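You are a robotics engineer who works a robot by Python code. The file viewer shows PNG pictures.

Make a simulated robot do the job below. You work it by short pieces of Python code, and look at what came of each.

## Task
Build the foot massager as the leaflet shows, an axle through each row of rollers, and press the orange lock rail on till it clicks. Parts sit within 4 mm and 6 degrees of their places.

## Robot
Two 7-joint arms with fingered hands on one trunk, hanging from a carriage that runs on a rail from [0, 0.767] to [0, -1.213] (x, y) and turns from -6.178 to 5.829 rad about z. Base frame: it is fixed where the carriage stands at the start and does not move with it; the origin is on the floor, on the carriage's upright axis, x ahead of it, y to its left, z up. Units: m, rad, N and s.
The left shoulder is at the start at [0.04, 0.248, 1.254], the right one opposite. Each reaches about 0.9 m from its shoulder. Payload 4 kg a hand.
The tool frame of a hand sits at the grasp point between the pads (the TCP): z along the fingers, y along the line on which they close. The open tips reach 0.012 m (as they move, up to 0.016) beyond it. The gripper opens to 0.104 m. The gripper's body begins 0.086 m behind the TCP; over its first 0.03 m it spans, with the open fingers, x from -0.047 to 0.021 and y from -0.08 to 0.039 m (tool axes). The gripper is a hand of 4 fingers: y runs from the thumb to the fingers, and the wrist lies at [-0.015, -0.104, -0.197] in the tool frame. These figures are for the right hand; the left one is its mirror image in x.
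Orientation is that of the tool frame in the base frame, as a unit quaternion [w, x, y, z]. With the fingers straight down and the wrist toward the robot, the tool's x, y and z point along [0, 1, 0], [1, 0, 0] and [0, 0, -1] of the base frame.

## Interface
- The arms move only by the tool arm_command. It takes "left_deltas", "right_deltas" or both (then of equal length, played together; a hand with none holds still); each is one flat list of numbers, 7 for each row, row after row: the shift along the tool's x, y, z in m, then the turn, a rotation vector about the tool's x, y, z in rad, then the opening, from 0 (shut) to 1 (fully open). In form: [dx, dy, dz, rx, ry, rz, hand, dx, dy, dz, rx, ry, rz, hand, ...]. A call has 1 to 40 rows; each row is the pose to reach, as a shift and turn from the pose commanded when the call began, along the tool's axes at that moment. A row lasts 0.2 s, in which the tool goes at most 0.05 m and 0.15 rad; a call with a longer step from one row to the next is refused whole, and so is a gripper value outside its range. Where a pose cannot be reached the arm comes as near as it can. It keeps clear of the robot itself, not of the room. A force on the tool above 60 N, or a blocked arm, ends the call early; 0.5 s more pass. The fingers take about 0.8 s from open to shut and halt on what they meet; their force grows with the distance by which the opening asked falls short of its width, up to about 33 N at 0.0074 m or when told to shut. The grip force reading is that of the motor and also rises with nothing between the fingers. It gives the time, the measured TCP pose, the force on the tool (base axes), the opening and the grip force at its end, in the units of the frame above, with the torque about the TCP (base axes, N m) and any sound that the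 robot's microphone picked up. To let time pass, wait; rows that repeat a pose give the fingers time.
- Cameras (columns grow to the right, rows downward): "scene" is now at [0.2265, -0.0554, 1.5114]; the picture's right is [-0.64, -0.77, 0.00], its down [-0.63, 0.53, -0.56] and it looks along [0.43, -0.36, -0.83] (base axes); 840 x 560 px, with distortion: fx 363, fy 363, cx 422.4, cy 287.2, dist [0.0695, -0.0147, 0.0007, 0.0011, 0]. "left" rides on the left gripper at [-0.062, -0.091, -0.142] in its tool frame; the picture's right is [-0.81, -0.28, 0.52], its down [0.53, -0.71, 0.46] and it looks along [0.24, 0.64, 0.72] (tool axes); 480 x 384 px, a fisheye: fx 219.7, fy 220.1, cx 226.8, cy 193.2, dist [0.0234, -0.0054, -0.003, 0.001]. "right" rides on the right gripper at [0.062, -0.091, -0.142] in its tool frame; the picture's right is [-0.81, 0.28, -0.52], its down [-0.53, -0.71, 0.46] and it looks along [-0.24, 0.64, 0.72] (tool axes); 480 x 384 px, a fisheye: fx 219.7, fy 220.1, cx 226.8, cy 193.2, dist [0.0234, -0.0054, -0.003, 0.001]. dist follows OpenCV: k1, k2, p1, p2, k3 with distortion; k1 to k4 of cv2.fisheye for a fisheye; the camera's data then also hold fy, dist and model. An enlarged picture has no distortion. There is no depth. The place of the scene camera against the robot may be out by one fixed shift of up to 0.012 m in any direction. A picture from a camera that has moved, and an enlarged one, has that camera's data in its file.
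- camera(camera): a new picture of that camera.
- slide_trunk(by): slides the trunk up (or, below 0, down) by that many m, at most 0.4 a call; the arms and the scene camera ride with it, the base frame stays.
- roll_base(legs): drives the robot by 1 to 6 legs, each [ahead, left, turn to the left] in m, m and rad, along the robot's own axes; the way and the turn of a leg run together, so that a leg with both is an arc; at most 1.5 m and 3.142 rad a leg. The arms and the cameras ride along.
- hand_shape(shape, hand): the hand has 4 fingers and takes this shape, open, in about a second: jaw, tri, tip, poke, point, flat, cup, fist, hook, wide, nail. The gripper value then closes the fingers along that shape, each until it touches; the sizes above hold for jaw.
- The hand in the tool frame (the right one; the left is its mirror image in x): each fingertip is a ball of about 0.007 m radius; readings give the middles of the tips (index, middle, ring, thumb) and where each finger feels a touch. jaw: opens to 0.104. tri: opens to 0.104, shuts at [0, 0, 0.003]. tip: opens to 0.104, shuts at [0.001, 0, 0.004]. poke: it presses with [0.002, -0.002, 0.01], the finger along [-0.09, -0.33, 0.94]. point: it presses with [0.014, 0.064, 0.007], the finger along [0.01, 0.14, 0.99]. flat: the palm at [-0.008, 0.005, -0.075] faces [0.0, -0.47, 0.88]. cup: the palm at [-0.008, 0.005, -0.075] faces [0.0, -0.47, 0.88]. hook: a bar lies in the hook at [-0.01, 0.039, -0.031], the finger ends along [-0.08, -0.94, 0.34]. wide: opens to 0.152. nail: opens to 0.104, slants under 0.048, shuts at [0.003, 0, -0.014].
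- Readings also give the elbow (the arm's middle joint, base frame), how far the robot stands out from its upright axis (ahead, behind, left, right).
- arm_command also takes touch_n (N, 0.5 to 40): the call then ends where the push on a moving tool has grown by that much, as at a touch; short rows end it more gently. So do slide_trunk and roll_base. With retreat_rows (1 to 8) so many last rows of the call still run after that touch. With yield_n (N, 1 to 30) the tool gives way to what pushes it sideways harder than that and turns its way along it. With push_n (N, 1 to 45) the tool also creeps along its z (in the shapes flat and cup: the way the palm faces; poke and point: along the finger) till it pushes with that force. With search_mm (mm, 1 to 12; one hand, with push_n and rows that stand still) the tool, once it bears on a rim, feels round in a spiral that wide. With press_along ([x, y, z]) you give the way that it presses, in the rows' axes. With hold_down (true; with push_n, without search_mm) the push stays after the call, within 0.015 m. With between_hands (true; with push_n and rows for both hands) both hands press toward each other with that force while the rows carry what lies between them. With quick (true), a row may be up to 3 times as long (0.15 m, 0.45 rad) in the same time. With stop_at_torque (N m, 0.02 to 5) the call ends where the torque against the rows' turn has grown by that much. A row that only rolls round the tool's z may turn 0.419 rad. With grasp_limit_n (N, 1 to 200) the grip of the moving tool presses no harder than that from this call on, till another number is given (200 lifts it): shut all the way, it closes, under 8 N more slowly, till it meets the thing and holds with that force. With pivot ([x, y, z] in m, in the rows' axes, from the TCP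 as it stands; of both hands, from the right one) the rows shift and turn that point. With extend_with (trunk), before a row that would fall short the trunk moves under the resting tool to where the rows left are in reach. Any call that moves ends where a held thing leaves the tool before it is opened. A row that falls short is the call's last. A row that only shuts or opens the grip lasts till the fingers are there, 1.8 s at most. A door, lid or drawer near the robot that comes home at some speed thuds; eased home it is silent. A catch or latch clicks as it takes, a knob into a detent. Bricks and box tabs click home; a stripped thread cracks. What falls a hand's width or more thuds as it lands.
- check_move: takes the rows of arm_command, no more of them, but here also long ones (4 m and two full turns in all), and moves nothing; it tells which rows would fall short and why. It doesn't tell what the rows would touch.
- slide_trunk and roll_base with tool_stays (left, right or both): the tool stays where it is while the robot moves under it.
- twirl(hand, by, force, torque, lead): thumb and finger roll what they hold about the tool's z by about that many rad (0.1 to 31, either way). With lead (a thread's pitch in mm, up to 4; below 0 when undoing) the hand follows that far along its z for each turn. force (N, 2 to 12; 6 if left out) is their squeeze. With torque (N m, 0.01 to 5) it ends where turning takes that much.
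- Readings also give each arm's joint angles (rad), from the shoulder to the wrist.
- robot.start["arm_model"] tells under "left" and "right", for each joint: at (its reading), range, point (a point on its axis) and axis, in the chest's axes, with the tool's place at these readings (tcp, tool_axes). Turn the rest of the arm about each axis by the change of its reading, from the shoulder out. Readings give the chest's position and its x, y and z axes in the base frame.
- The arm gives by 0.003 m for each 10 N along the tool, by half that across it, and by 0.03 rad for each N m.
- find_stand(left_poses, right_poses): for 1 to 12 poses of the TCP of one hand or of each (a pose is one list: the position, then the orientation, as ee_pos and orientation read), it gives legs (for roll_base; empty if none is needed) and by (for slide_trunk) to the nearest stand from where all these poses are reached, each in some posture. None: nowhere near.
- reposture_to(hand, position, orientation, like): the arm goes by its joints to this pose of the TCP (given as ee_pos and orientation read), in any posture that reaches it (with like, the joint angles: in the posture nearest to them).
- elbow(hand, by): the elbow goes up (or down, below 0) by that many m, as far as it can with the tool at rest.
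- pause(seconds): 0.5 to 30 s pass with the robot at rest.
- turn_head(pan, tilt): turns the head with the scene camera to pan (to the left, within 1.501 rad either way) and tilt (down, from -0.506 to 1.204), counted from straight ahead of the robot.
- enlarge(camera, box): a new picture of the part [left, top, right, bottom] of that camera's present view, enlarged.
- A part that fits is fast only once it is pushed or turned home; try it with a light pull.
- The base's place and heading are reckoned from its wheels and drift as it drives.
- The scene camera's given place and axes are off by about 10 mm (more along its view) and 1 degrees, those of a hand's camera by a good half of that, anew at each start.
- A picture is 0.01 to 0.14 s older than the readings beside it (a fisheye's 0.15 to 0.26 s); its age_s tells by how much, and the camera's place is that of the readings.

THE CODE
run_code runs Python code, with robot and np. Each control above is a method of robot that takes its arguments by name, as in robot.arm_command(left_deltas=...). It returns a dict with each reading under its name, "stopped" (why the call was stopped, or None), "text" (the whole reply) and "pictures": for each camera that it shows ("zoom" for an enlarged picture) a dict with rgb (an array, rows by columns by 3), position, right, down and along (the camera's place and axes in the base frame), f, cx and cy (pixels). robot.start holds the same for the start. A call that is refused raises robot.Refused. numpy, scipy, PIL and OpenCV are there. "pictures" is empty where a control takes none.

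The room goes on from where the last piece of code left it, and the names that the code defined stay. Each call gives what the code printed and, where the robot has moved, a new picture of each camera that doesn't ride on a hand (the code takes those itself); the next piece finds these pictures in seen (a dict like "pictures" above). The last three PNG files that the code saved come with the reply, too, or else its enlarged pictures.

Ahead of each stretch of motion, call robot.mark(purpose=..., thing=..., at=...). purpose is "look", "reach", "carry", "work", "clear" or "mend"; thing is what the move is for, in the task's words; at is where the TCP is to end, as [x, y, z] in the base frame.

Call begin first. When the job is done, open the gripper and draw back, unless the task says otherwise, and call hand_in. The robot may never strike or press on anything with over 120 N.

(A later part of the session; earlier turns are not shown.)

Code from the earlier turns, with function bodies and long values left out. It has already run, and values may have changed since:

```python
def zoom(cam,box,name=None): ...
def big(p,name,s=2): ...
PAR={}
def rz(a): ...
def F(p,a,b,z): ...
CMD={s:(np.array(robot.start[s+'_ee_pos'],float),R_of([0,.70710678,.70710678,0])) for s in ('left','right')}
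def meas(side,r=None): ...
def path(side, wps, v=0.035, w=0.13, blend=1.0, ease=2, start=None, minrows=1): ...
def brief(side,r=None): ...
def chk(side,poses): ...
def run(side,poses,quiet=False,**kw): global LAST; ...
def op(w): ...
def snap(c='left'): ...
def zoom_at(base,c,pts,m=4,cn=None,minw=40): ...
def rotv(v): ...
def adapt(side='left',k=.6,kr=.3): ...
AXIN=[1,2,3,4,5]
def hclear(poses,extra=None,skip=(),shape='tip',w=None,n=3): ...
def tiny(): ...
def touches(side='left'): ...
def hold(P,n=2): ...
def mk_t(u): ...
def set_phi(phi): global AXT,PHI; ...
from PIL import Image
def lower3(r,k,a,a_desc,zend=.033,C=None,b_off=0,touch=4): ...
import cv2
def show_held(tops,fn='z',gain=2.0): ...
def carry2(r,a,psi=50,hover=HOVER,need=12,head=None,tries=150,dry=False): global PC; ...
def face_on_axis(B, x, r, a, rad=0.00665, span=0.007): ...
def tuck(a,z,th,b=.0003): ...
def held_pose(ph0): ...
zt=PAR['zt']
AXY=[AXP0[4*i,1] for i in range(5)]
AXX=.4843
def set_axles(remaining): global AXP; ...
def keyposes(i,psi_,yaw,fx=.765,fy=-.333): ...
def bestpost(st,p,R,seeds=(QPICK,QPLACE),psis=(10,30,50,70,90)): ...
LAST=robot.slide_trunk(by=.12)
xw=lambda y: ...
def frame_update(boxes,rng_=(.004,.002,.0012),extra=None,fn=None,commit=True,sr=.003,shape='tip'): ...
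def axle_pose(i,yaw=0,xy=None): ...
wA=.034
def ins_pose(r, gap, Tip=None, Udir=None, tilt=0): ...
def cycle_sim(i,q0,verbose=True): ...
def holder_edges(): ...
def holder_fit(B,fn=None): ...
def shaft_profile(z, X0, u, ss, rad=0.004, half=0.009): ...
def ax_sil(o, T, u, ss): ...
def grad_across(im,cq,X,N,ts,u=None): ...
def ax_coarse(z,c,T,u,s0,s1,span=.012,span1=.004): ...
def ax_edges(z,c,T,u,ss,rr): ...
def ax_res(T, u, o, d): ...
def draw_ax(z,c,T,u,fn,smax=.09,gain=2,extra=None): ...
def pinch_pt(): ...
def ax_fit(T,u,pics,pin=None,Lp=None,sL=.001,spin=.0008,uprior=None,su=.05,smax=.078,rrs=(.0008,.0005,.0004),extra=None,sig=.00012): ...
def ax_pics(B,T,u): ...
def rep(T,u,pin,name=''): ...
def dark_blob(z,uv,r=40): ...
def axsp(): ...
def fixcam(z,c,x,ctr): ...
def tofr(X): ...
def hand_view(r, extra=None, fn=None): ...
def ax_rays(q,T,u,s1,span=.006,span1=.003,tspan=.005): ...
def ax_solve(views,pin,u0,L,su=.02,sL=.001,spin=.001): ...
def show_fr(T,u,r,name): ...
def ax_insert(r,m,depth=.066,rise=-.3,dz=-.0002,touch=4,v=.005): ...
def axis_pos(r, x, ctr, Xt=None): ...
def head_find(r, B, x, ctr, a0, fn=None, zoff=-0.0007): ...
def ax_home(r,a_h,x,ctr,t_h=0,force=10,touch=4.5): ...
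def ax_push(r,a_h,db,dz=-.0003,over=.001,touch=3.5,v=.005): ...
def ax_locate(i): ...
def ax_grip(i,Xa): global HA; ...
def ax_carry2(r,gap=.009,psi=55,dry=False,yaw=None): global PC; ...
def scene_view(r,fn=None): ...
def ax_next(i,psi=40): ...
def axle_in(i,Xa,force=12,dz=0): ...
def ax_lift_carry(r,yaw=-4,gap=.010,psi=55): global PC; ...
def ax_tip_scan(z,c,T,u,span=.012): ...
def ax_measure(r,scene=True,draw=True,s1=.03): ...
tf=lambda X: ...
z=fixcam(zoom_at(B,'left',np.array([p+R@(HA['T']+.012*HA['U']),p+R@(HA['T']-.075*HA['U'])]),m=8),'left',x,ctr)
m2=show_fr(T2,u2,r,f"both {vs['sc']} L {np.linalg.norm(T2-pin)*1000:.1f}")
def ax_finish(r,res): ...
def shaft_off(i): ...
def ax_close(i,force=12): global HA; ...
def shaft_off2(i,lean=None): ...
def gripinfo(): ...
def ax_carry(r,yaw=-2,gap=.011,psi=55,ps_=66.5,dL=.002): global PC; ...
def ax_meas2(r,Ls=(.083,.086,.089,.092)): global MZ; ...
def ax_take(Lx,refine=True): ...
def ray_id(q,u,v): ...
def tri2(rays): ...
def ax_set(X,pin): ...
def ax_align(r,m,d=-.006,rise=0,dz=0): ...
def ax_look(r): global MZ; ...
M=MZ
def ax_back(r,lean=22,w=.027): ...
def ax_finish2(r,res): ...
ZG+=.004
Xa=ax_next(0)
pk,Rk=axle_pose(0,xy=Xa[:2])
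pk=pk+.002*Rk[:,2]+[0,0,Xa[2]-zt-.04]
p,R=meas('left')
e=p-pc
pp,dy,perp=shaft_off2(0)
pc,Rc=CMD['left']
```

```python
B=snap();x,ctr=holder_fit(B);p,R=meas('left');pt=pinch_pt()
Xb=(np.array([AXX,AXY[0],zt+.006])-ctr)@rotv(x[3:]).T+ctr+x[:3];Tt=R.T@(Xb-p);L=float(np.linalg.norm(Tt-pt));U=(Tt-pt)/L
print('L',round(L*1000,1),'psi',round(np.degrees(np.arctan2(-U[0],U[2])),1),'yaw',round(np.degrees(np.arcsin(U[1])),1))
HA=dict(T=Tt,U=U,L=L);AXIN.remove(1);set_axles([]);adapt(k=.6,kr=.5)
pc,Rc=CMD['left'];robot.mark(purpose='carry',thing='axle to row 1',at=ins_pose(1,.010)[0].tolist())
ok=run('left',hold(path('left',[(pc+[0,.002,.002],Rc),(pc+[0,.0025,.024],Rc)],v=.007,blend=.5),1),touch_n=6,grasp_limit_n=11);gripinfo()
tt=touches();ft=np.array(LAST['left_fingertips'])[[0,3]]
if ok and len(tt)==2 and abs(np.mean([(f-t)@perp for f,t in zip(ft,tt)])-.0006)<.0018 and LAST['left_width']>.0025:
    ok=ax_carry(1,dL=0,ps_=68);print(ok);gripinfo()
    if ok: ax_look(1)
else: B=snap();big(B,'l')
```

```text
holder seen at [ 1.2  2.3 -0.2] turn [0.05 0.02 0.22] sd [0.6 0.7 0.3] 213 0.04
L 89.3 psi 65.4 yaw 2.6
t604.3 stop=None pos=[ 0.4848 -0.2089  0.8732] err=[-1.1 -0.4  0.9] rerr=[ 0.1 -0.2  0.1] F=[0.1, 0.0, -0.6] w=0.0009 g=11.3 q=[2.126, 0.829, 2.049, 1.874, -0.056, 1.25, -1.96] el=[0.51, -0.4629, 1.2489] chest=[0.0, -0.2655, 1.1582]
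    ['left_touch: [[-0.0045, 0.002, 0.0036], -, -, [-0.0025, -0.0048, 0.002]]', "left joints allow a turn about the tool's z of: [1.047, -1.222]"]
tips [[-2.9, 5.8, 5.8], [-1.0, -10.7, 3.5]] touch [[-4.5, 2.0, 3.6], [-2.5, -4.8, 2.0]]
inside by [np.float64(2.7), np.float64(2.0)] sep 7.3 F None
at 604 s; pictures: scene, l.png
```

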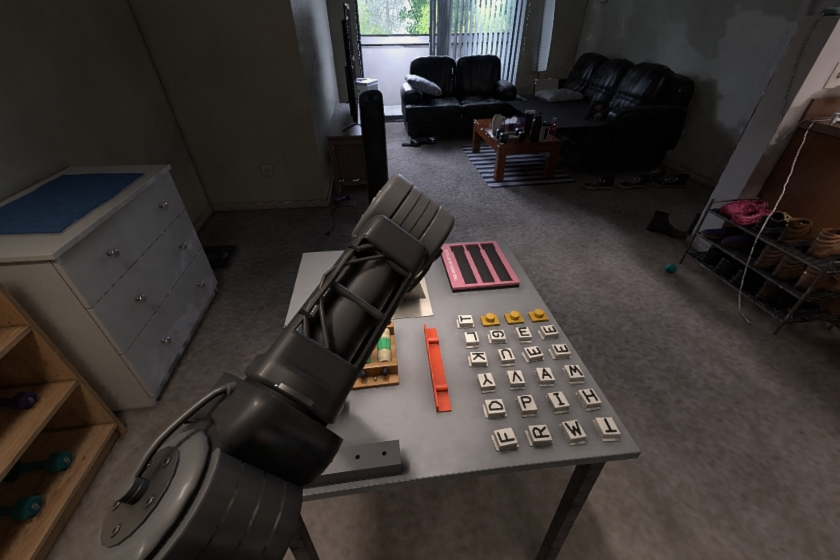

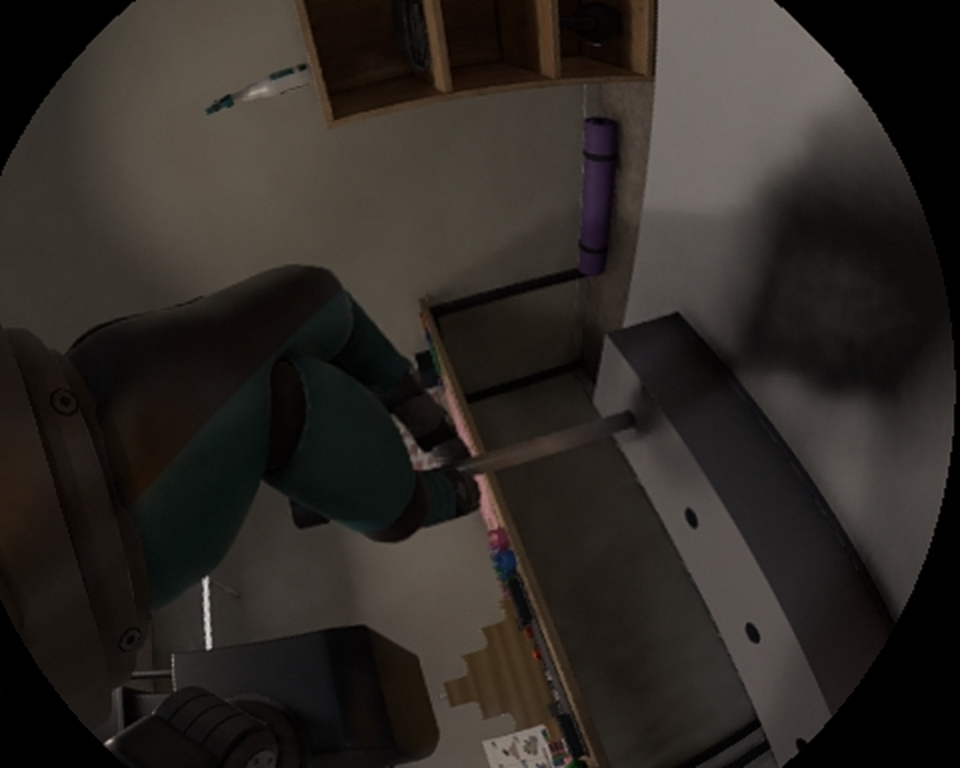

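```python
Z1=zoom('left',[190,205,260,270]);Z1b=zoom('left',[130,230,190,280])
LAST=robot.pause(seconds=1.0);brief(LAST) if False else None
gripinfo();print(LAST['left_width'],LAST['left_grip_force'] if 'left_grip_force' in LAST else [k for k in LAST if 'grip' in k])
Z2=zoom('left',[190,205,260,270]);Z2b=zoom('left',[130,230,190,280])
g=lambda Z:np.clip(255*(Z['rgb']/255.*2.5)**.8,0,255).astype(np.uint8)
Image.fromarray(np.hstack([g(Z1),g(Z2)])).save('z.png');Image.fromarray(np.hstack([g(Z1b),g(Z2b)])).save('z2.png')
for a,b in ((Z1,Z2),(Z1b,Z2b)): print(cv2.phaseCorrelate(a['rgb'].sum(2).astype(np.float32),b['rgb'].sum(2).astype(np.float32)))
```

```text
tips [[-2.9, 5.8, 5.8], [-1.4, -9.7, 3.3]] touch [[-3.2, 2.2, 4.3], [-2.6, -4.8, 2.2]]
inside by [np.float64(1.5), np.float64(1.5)] sep 7.3 F [-0.19, 0.22, -0.38]
0.0009 []
((-0.012863667402228884, -0.5186361982732421), 0.5759477366341484)
((-0.40148344787903056, -0.6609802736756478), 0.8898170783784655)
at 605 s; pictures: scene, z.png, z2.png
```

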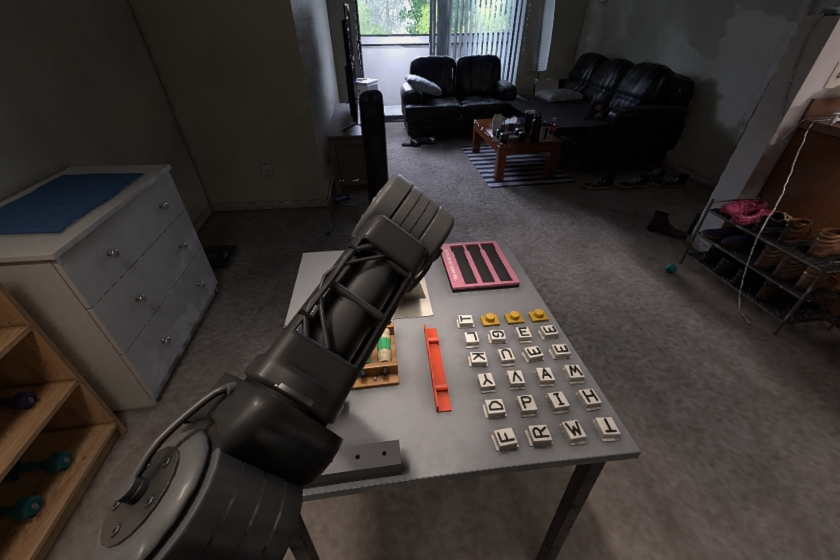

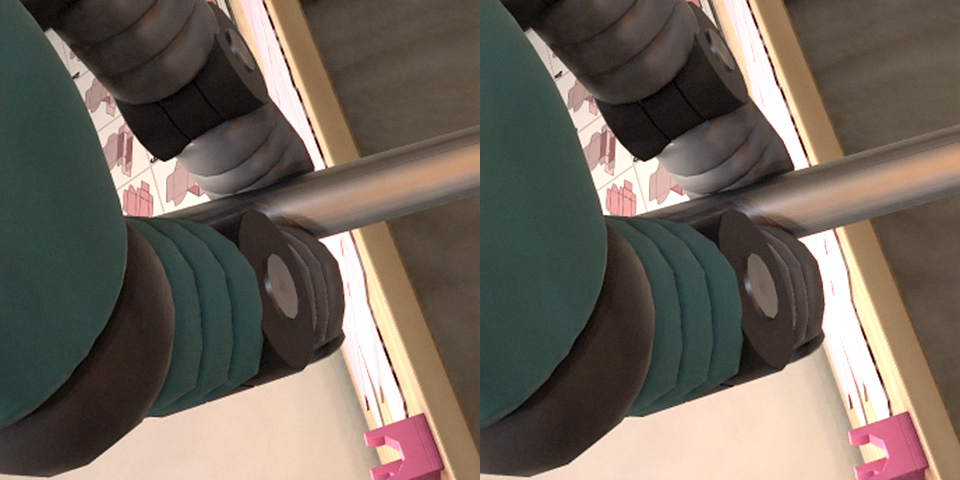

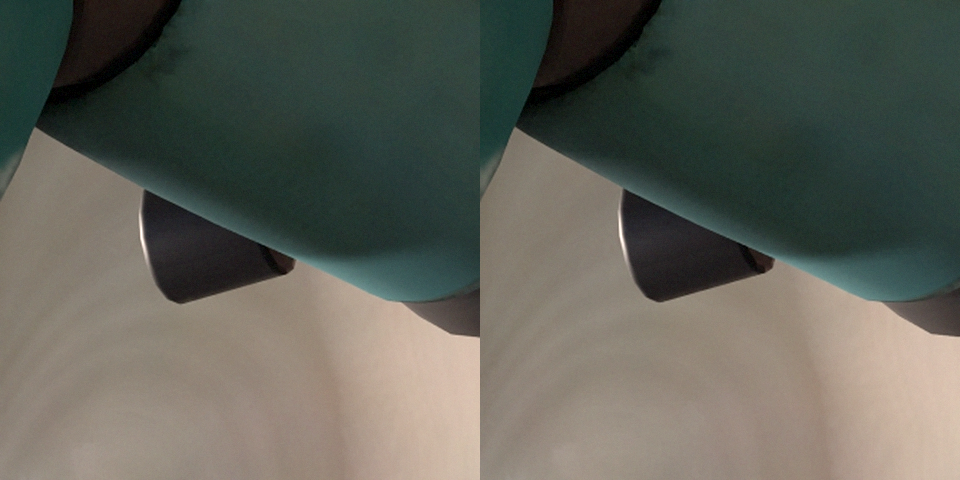

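```python
ok=ax_carry(1,dL=0,ps_=68,yaw=-3);print(ok);gripinfo()
if ok: ax_look(1)
```

```text
plan 1.95 [ 0.09  0.2   0.15  0.14  0.32 -0.29  0.06 -0.11 -0.01 -0.03] 20 rows psi 49 {'e': np.float64(0.0002), 'm': 0.14, 'c': 0.242, 'q': array([ 1.94,  0.57,  2.25,  2.33,  0.41, -0.18, -1.15]), 'el': array([ 0.45, -0.54,  1.23]), 'dq': 0.16}
[(9, 'nearwall', 15, 25), (11, 'holder', 14, 39), (17, 'base', 15, 25), (22, 'table', 15, 4)] [(26, 'nearwall', 9, 25), (33, 'r11', 9, 25)] every row is in reach
t609.8 stop=None pos=[ 0.5895 -0.2153  0.7855] err=[0.3 0.3 0.3] rerr=[ 0.2 -0.   0.1] F=[0.4, 0.1, -0.2] w=0.0027 g=4.5 q=[1.929, 0.559, 2.258, 2.325, 0.393, -0.168, -1.114] el=[0.4468, -0.5469, 1.2329] chest=[0.0, -0.2655, 1.1582]
    ['left_touch: [[-0.0026, 0.0018, 0.0029], -, -, [-0.0018, -0.0053, 0.0014]]', "left joints allow a turn about the tool's z of: [5.76, -4.538]"]
True
tips [[-0.8, 7.3, 3.8], [-2.4, -10.6, 3.4]] touch [[-2.6, 1.8, 2.9], [-1.8, -5.3, 1.4]]
inside by [np.float64(1.6), np.float64(1.6)] sep 7.3 F [0.05, -0.01, -0.43]
hand: frame at [-0.1  1.1  2. ] turn [-0.04  0.12 -0.11] sd [0.2 0.2 0.3] 417 0.09
expected tip from hole (a,b,z) [-10.6  -0.6  -1.7] yaw 0.23 rise 0.15
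pin [-99.9  -1.   -1.9] L 0.08933176299478582
scene: frame at [-0.6  6.5  2. ] turn [-0.    0.02 -0.02] sd [2.4 1.2 2.6] 8 0.11
at 610 s; pictures: scene, z.png, s.png
```

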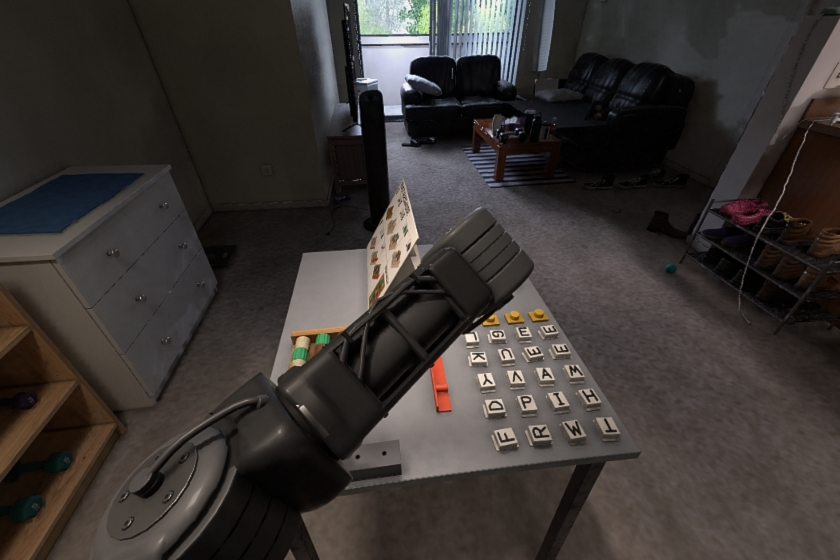

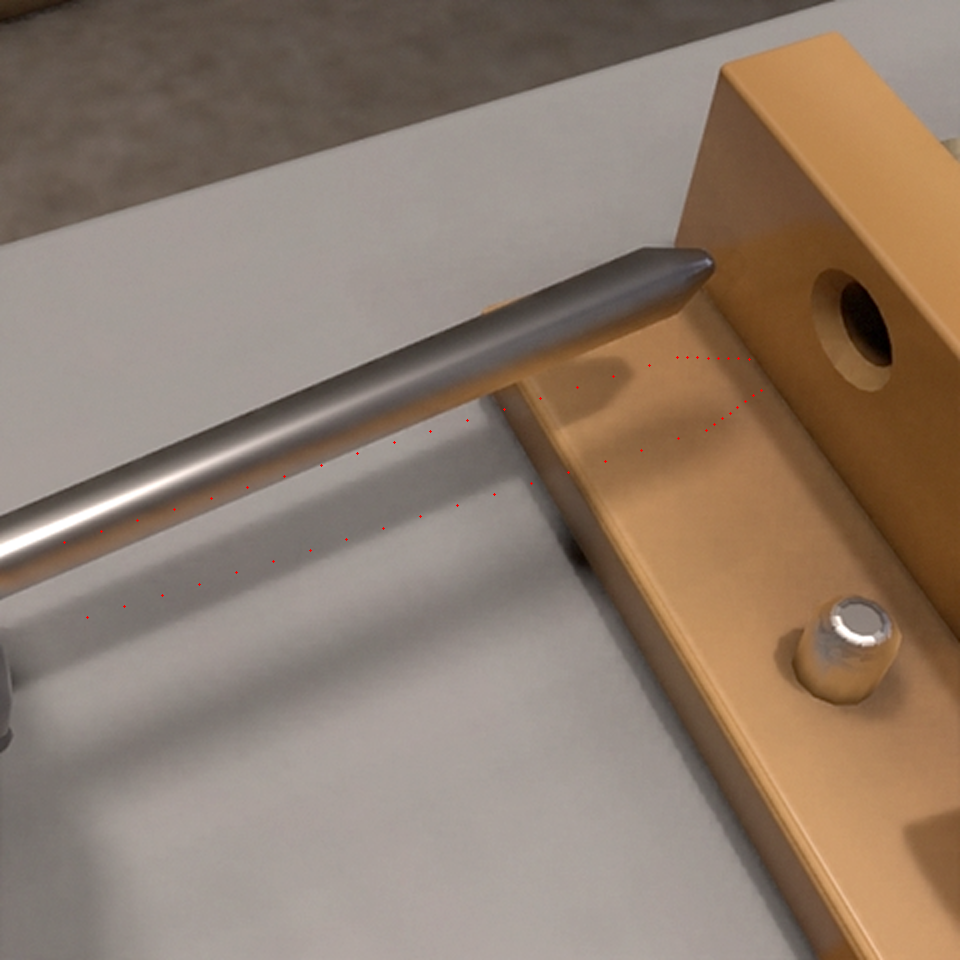

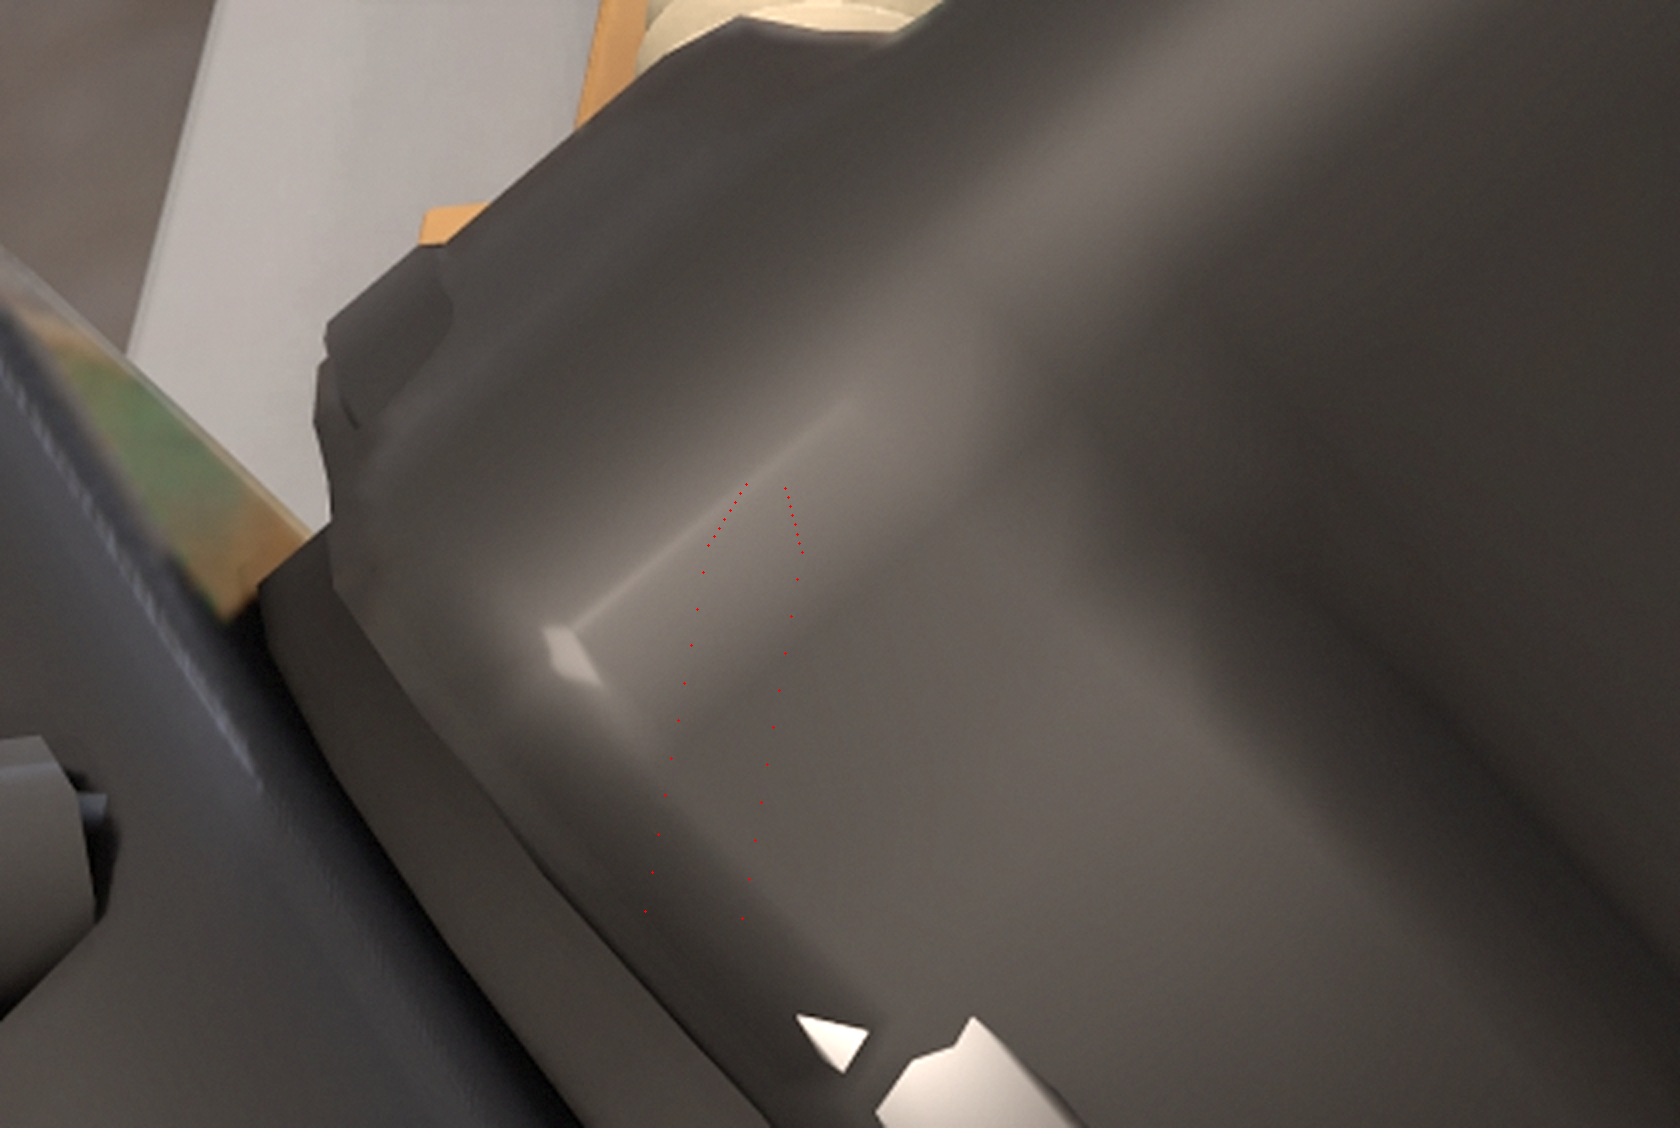

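```python
def on_plane(q,u,v,zz):
    o,d=ray_id(q,u,v);return o+d*(zz-o[2])/d[2]
Rz=rz(PAR['fyaw']);hole=lambda r:F(PAR,-PAR['G']-PAR['Tn'],(3-r)*PAR['P'],PAR['Hh'])
LD=[]
for q,px,tip in ((z,(712,468),hole(3)+Rz@m2[0]),(M['z'],(727,410),hole(2)+Rz@np.array([-.007,-.0019,.0003]))):
    Sh=on_plane(q,px[0]/2,px[1]/2,zt+PAR['Hb']);dl=(tip-Sh)/(tip-Sh)[2];LD.append(dl);print('light',dl.round(3))
M1=MZ;o,d=ray_id(M1['z'],712/2,263/2);Sh=on_plane(M1['z'],633/2,374/2,zt+PAR['Hb'])
for dl in LD:
    X,e=tri2([(o,d),(Sh,dl/np.linalg.norm(dl))]);X=o+d*((X-o)@d);print(e,'L',round(np.linalg.norm(X-M1['pin'])*1000,1));show_fr(X,(X-M1['pin'])/np.linalg.norm(X-M1['pin']),1,'shadow')
for Lx in (.086,.088,.0893,.091,.093):
    b=(o-M1['pin'])@d;c=np.sum((o-M1['pin'])**2)-Lx**2;t=-b+np.sqrt(b*b-c);X=o+t*d;show_fr(X,(X-M1['pin'])/Lx,1,f'L{Lx}')
tiny()
```

```text
light [ 0.084 -0.13   1.   ]
light [ 0.043 -0.203  1.   ]
[np.float64(0.56), np.float64(0.56)] L 90.7
shadow tip from hole (a,b,z) [-10.1  10.4   3.7] yaw 7.24 rise 3.54
[np.float64(0.15), np.float64(0.15)] L 89.3
shadow tip from hole (a,b,z) [-11.5   8.8   6.3] yaw 6.29 rise 5.24
L0.086 tip from hole (a,b,z) [-15.4   4.3  13.2] yaw 3.55 rise 10.1
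L0.088 tip from hole (a,b,z) [-13.    7.1   8.8] yaw 5.32 rise 6.98
L0.0893 tip from hole (a,b,z) [-11.5   8.8   6.3] yaw 6.29 rise 5.25
L0.091 tip from hole (a,b,z) [-9.8 10.7  3.3] yaw 7.41 rise 3.24
L0.093 tip from hole (a,b,z) [-8.  12.9 -0. ] yaw 8.57 rise 1.14
at 610 s; pictures: t.png
```

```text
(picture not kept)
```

```python
def ax_fix(tip_px,rear_px,sh_px=None,Lx=None):
    M1=MZ;o,d=ray_id(M1['z'],tip_px[0]/2,tip_px[1]/2);Lx=Lx or HA['L']
    b=(o-M1['pin'])@d;c=np.sum((o-M1['pin'])**2)-Lx**2;XL=o+(-b+np.sqrt(b*b-c))*d;show_fr(XL,M1['u0'],M1['r'],'by length');X=XL
    if sh_px:
        Sh=on_plane(M1['z'],sh_px[0]/2,sh_px[1]/2,zt+PAR['Hb']);dl=np.mean(LD,0);Xs,e=tri2([(o,d),(Sh,dl/np.linalg.norm(dl))]);Xs=o+d*((Xs-o)@d);show_fr(Xs,M1['u0'],M1['r'],f'by shadow {e[0]}');X=.5*(XL+Xs)
    o2,d2=ray_id(M1['z'],rear_px[0]/2,rear_px[1]/2);u=(X-M1['pin'])/np.linalg.norm(X-M1['pin']);X2,_=tri2([(o2,d2),(M1['pin'],u)]);X2=o2+d2*((X2-o2)@d2);show_fr(X2,u,M1['r'],'rear')
    u=(X-X2)/np.linalg.norm(X-X2);L=float((X-M1['pin'])@u);pin=X-L*u;p,R=meas('left');tf=M1['R'].T@M1['Ri'].T
    ptl=HA['T']-HA['L']*HA['U']+tf@(pin-M1['pin']);HA['L']=L;HA['U']=tf@u;HA['T']=ptl+L*HA['U'];M1['pin']=pin
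    draw_ax(M1['z'],'id',X,u,'z',smax=.075,gain=1.4);return show_fr(X,u,M1['r'],f'take L {L*1000:.1f}')
m=ax_fix((712,263),(0,556),(633,374));print(HA)
P,pose=ax_align(1,m,d=-.007);PP=P+[(*pose(d_),0.) for d_ in (.02,.05,.078)]
t=chk('left',PP).split('\n')[0];print(len(P),P[-1][0]-CMD['left'][0],t,hclear(PP,w=.008,n=4))
if 'every' in t:
    robot.mark(purpose='carry',thing='axle to row 1',at=P[-1][0].tolist());ok=run('left',hold(P,2),touch_n=4);gripinfo();ax_look(1)
```

```text
by length tip from hole (a,b,z) [-11.5   8.8   6.2] yaw 0.23 rise 0.15
by shadow 0.37 tip from hole (a,b,z) [-10.8   9.6   4.9] yaw 0.23 rise 0.15
rear tip from hole (a,b,z) [-91.4   2.8   0.5] yaw 6.55 rise 4.78
take L 89.6 tip from hole (a,b,z) [-11.2   9.2   5.6] yaw 4.54 rise 3.62
{'T': array([-0.08833538,  0.00391003,  0.03000921]), 'U': array([-0.94776835,  0.0230757 ,  0.31812366]), 'L': 0.08960591623880122}
3 [ 0.00357331 -0.00181909  0.00029456] every row is in reach [(6, 'nearwall', 5, 4), (10, 'base', 5, 4), (20, 'r11', 5, 4), (22, 'table', 0, 4)]
t611.2 stop=None pos=[ 0.5923 -0.2174  0.7866] err=[-0.5 -0.   1.1] rerr=[-0.1  0.1 -0. ] F=[-0.3, 0.1, -1.1] w=0.0034 g=5.3 q=[1.981, 0.59, 2.215, 2.323, 0.297, -0.182, -1.175] el=[0.4562, -0.5363, 1.2441] chest=[0.0001, -0.2654, 1.1582]
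    ['left_touch: [[-0.0017, 0.0022, 0.0032], -, -, [-0.0023, -0.005, 0.0015]]', "left joints allow a turn about the tool's z of: [5.585, -4.712]"]
tips [[-1.1, 5.2, 4.3], [-1.0, -11.1, 3.1]] touch [[-1.7, 2.2, 3.2], [-2.3, -5.0, 1.5]]
inside by [np.float64(1.3), np.float64(2.0)] sep 7.4 F [0.22, -0.3, -0.63]
hand: frame at [0.4 0.1 1.9] turn [-0.03  0.04  0.04] sd [0.2 0.2 0.3] 417 0.1
expected tip from hole (a,b,z) [-8.3  0.4  0.7] yaw -0.29 rise -0.21
pin [-97.9   0.9   1.1] L 0.08960591623880122
scene: frame at [-1.1  6.4  1.8] turn [-0. -0.  0.] sd [4.6 5.  2.9] 1 2.18
at 611 s; pictures: scene, z.png, s.png
```

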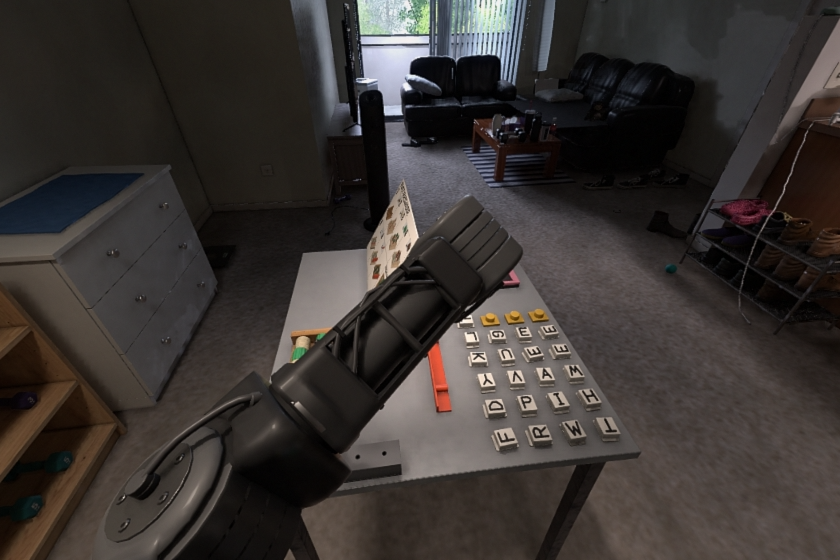

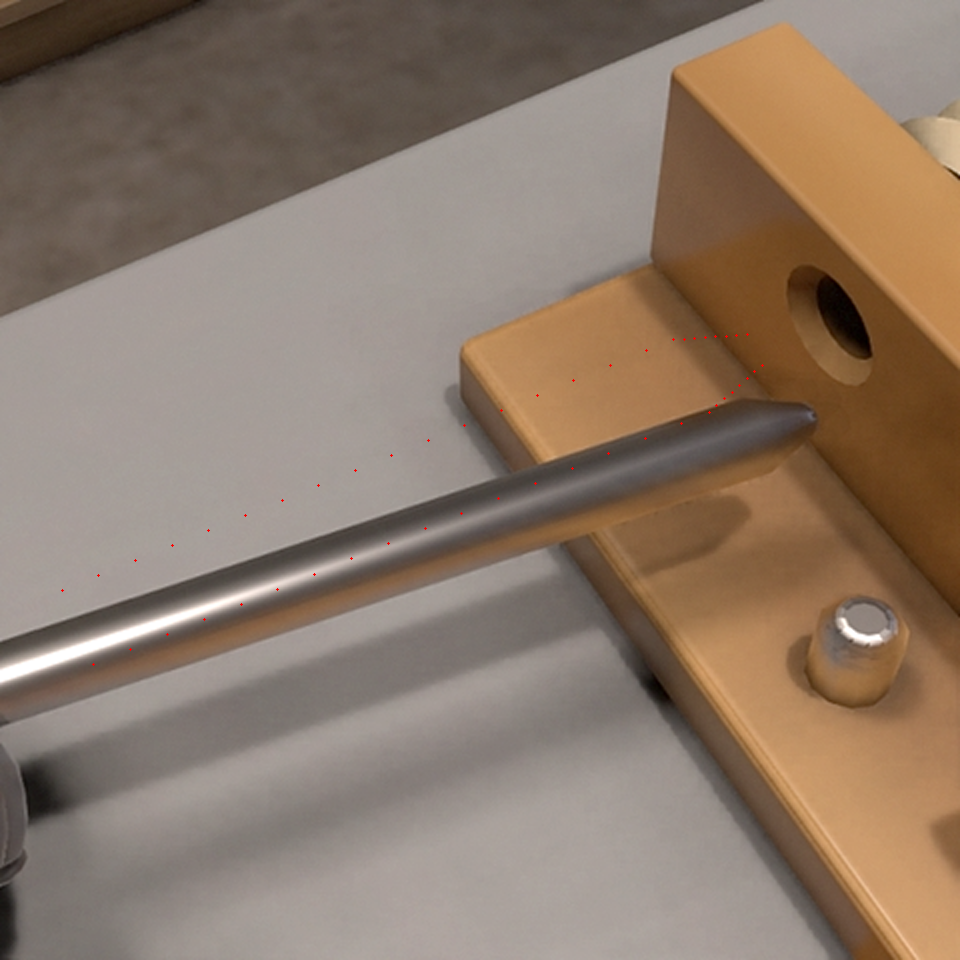

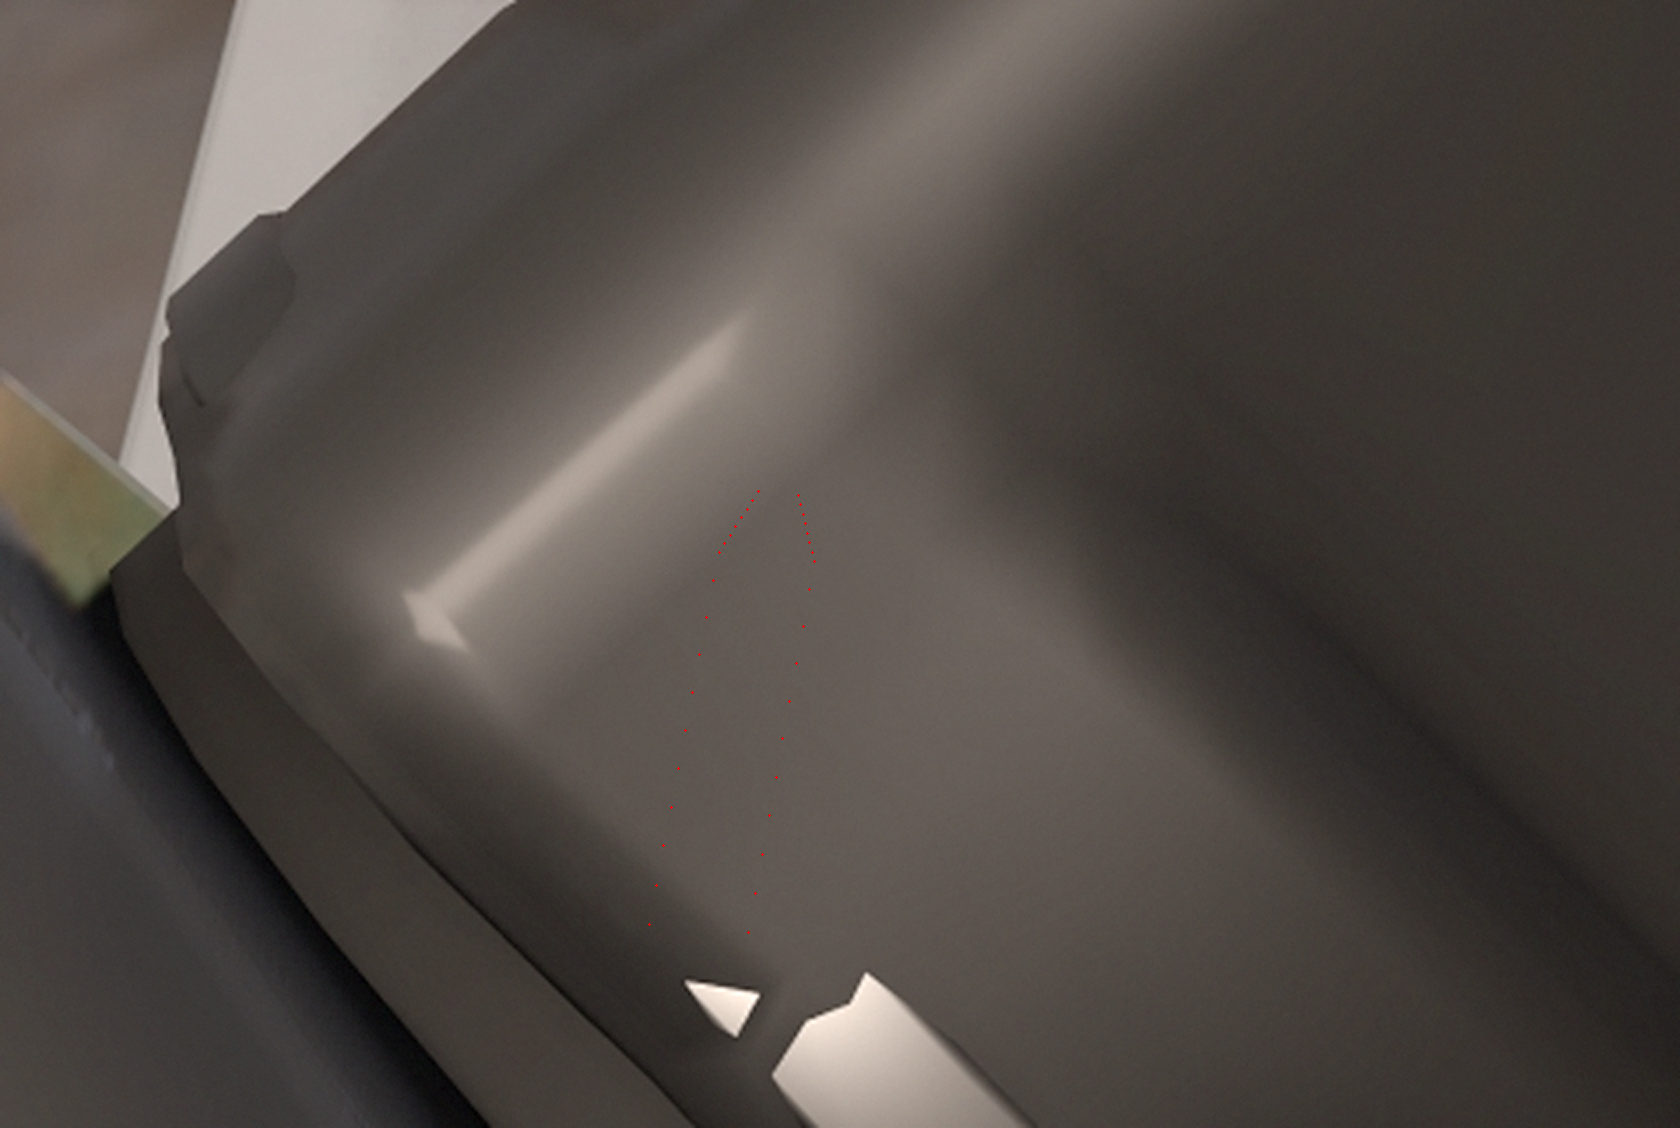

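```python
m=ax_fix((815,415),(0,680),(752,512));print(HA)
```

```text
by length tip from hole (a,b,z) [-8.9 -9.9  2.5] yaw -0.29 rise -0.21
by shadow 0.03 tip from hole (a,b,z) [-8.2 -9.1  1. ] yaw -0.29 rise -0.21
rear tip from hole (a,b,z) [-91.4  -1.1   0.4] yaw -6.64 rise 0.43
take L 89.9 tip from hole (a,b,z) [-8.6 -9.5  1.8] yaw -5.79 rise 0.91
{'T': array([-0.08865866, -0.00603447,  0.02903211]), 'U': array([-0.9516421 , -0.07275232,  0.29847011]), 'L': 0.08991600422505883}
at 611 s; pictures: z.png
```

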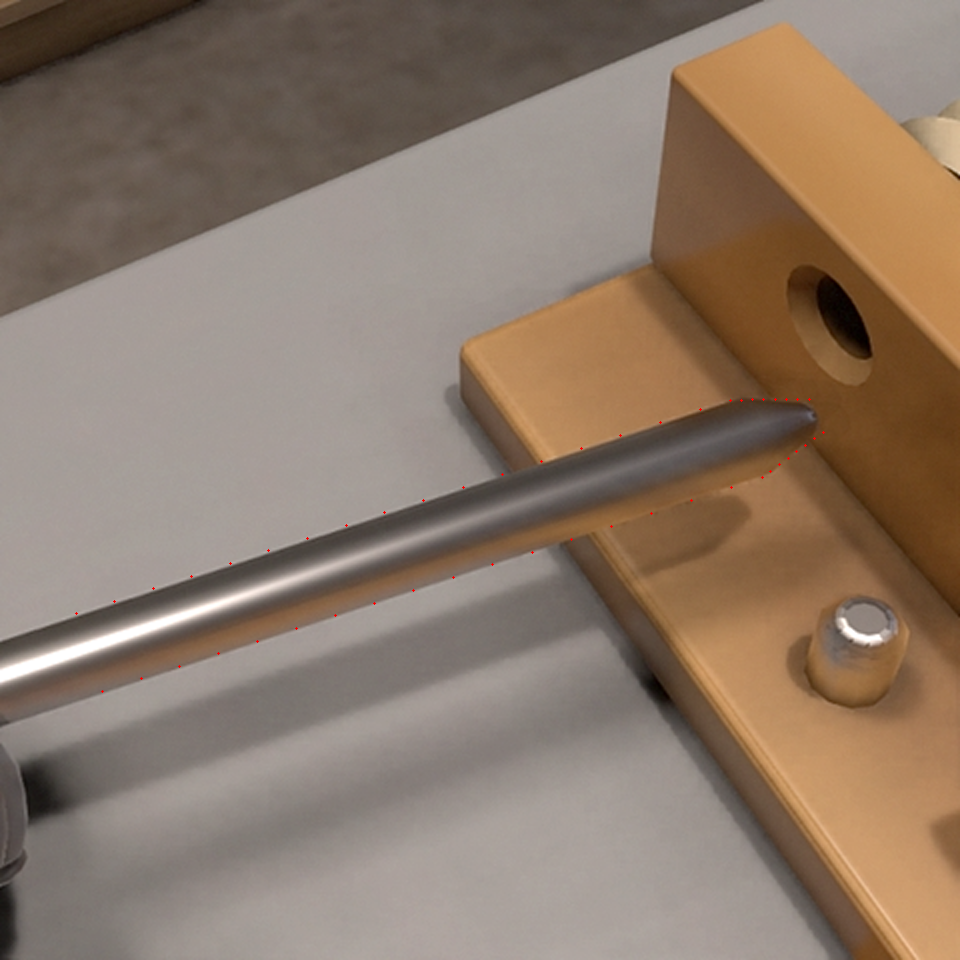

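```python
P,pose=ax_align(1,m,d=-.006);pc,Rc=CMD['left'];P=path('left',[(*pose(-.006),None,1)],v=.003,w=.025,blend=.6);print(len(P))
robot.mark(purpose='carry',thing='axle to row 1',at=P[-1][0].tolist());ok=run('left',hold(P,2),touch_n=4);gripinfo()
def ax_look(r):
    global MZ
    p,R=meas('left');B,x,ctr=hand_view(r,extra=axsp());Ri=rotv(x[3:]).T;tf=lambda X:Ri@(X-ctr-x[:3])+ctr
    pin=tf(p+R@(HA['T']-HA['L']*HA['U']));u0=Ri@R@HA['U'];T0=pin+HA['L']*u0;show_fr(T0,u0,r,'expected')
    z=fixcam(zoom_at(B,'left',np.array([p+R@(HA['T']+.012*HA['U']),p+R@(HA['T']-.075*HA['U'])]),m=8),'left',x,ctr);draw_ax(z,'id',T0,u0,'z',smax=.075,gain=1.4)
    MZ=dict(pin=pin,u0=u0,z=z,R=R,Ri=Ri,r=r,T0=T0)
ax_look(1)
```

```text
5
t612.8 stop=None pos=[ 0.5962 -0.2168  0.7867] err=[1.2 0.5 1.5] rerr=[-0.  -0.3 -0.2] F=[0.6, 0.9, -0.5] w=0.0034 g=5.6 q=[1.979, 0.579, 2.203, 2.279, 0.33, -0.058, -1.143] el=[0.453, -0.5373, 1.2432] chest=[0.0, -0.2655, 1.1582]
    ['left_touch: [[-0.002, 0.0012, 0.0031], -, -, [-0.0021, -0.006, 0.0003]]', "left joints allow a turn about the tool's z of: [5.585, -4.538]"]
tips [[-1.1, 5.2, 4.3], [-1.0, -11.1, 3.1]] touch [[-2.0, 1.2, 3.1], [-2.1, -6.0, 0.3]]
inside by [np.float64(1.5), np.float64(3.0)] sep 7.7 F [-0.04, 0.25, -0.19]
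hand: frame at [ 1.  -0.2  1.4] turn [-0.02  0.1  -0.24] sd [0.2 0.2 0.3] 386 0.1
expected tip from hole (a,b,z) [-4.9  0.4  1.4] yaw 0.06 rise 0.42
at 613 s; pictures: scene, z.png
```

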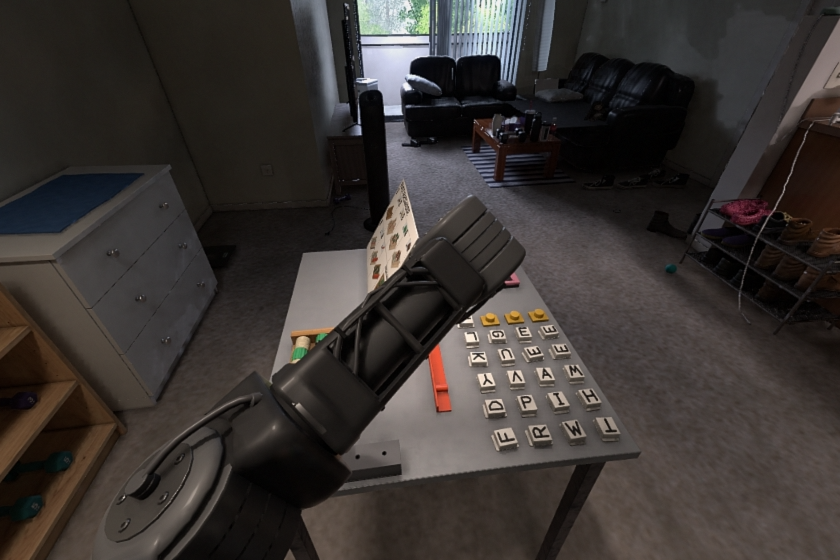

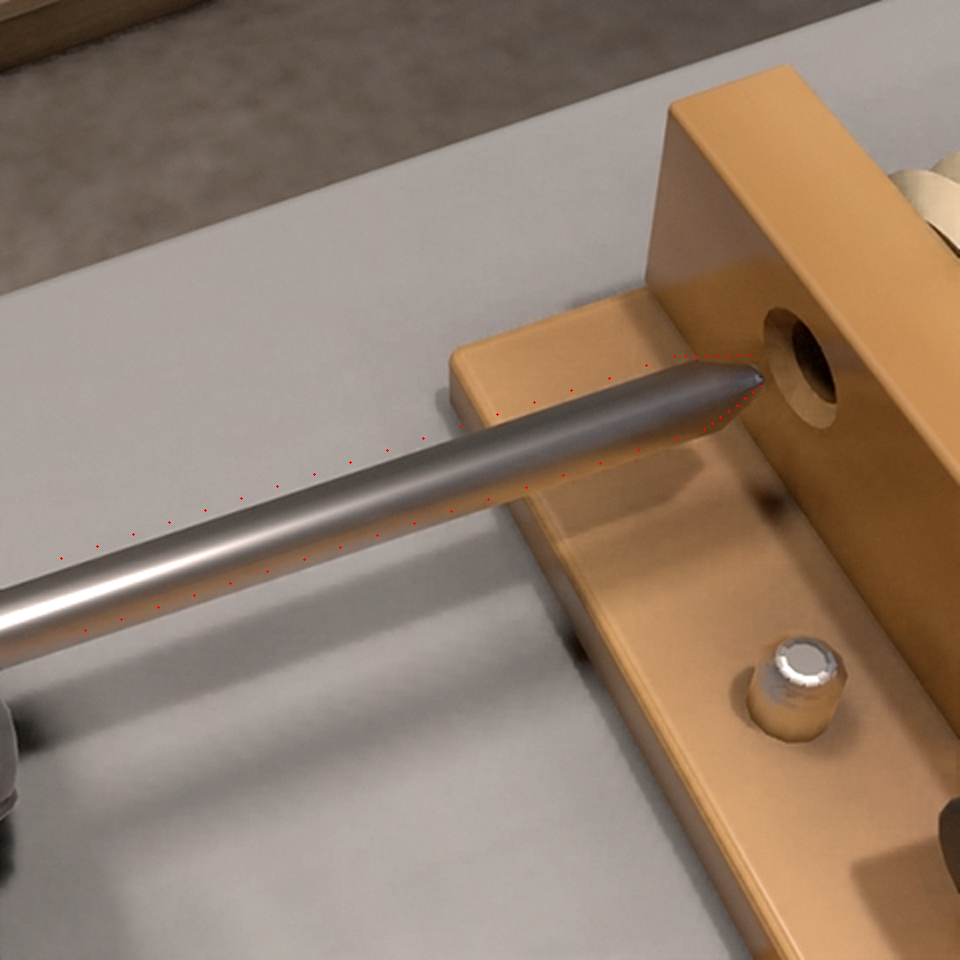

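```python
m=ax_fix((762,379),(0,628),(705,461))
if np.hypot(m[0][1],m[0][2])<.004:
    ok=ax_insert(1,m,depth=.079);print(ok)
    B=snap();big(B,'l')
```

```text
by length tip from hole (a,b,z) [-4.9 -1.   1.7] yaw 0.06 rise 0.42
by shadow 0.24 tip from hole (a,b,z) [-4.   0.1 -0.2] yaw 0.06 rise 0.42
rear tip from hole (a,b,z) [-87.3  -0.6   0.3] yaw -0.5 rise 0.01
take L 90.3 tip from hole (a,b,z) [-4.4 -0.4  0.8] yaw 0.1 rise 0.35
!! ended short stopped in row 12 (left hand): the force on the tool changed by as much as was asked; the commanded pose now lies on the row's line, as far along as the tool got [-42.6   0.2   1.3]
t615.8 stop=stopped in row 12 (left hand): the force on the tool changed by as much as was asked; the commanded pose now lies on the row's line, as far along as the tool got pos=[ 0.6358 -0.2159  0.7862] err=[0. 0. 0.] rerr=[0. 0. 0.] F=[0.4, 0.4, -0.5] w=0.0 g=10.7 q=[1.979, 0.628, 2.15, 2.152, 0.286, 0.047, -1.164] el=[0.4646, -0.5269, 1.2406] chest=[0.0, -0.2655, 1.1583]
    ['left_touch: [[-0.0008, 0.002, -0.0149], -, -, -]', "left joints allow a turn about the tool's z of: [2.618, -4.538]", "stopped in row 12 (left hand): the force on the tool changed by as much as was asked; the commanded pose now lies on the row's line, as far along as the tool got"]
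None [0.0, 0.01, 0.03] [[-0.0031, -0.0012, 0.0022], [0.0089, -0.0026, -0.058], [0.0248, -0.0044, -0.0647], [0.0029, -0.0051, 0.0007]]
False
at 616 s; pictures: scene, z.png, l.png
```

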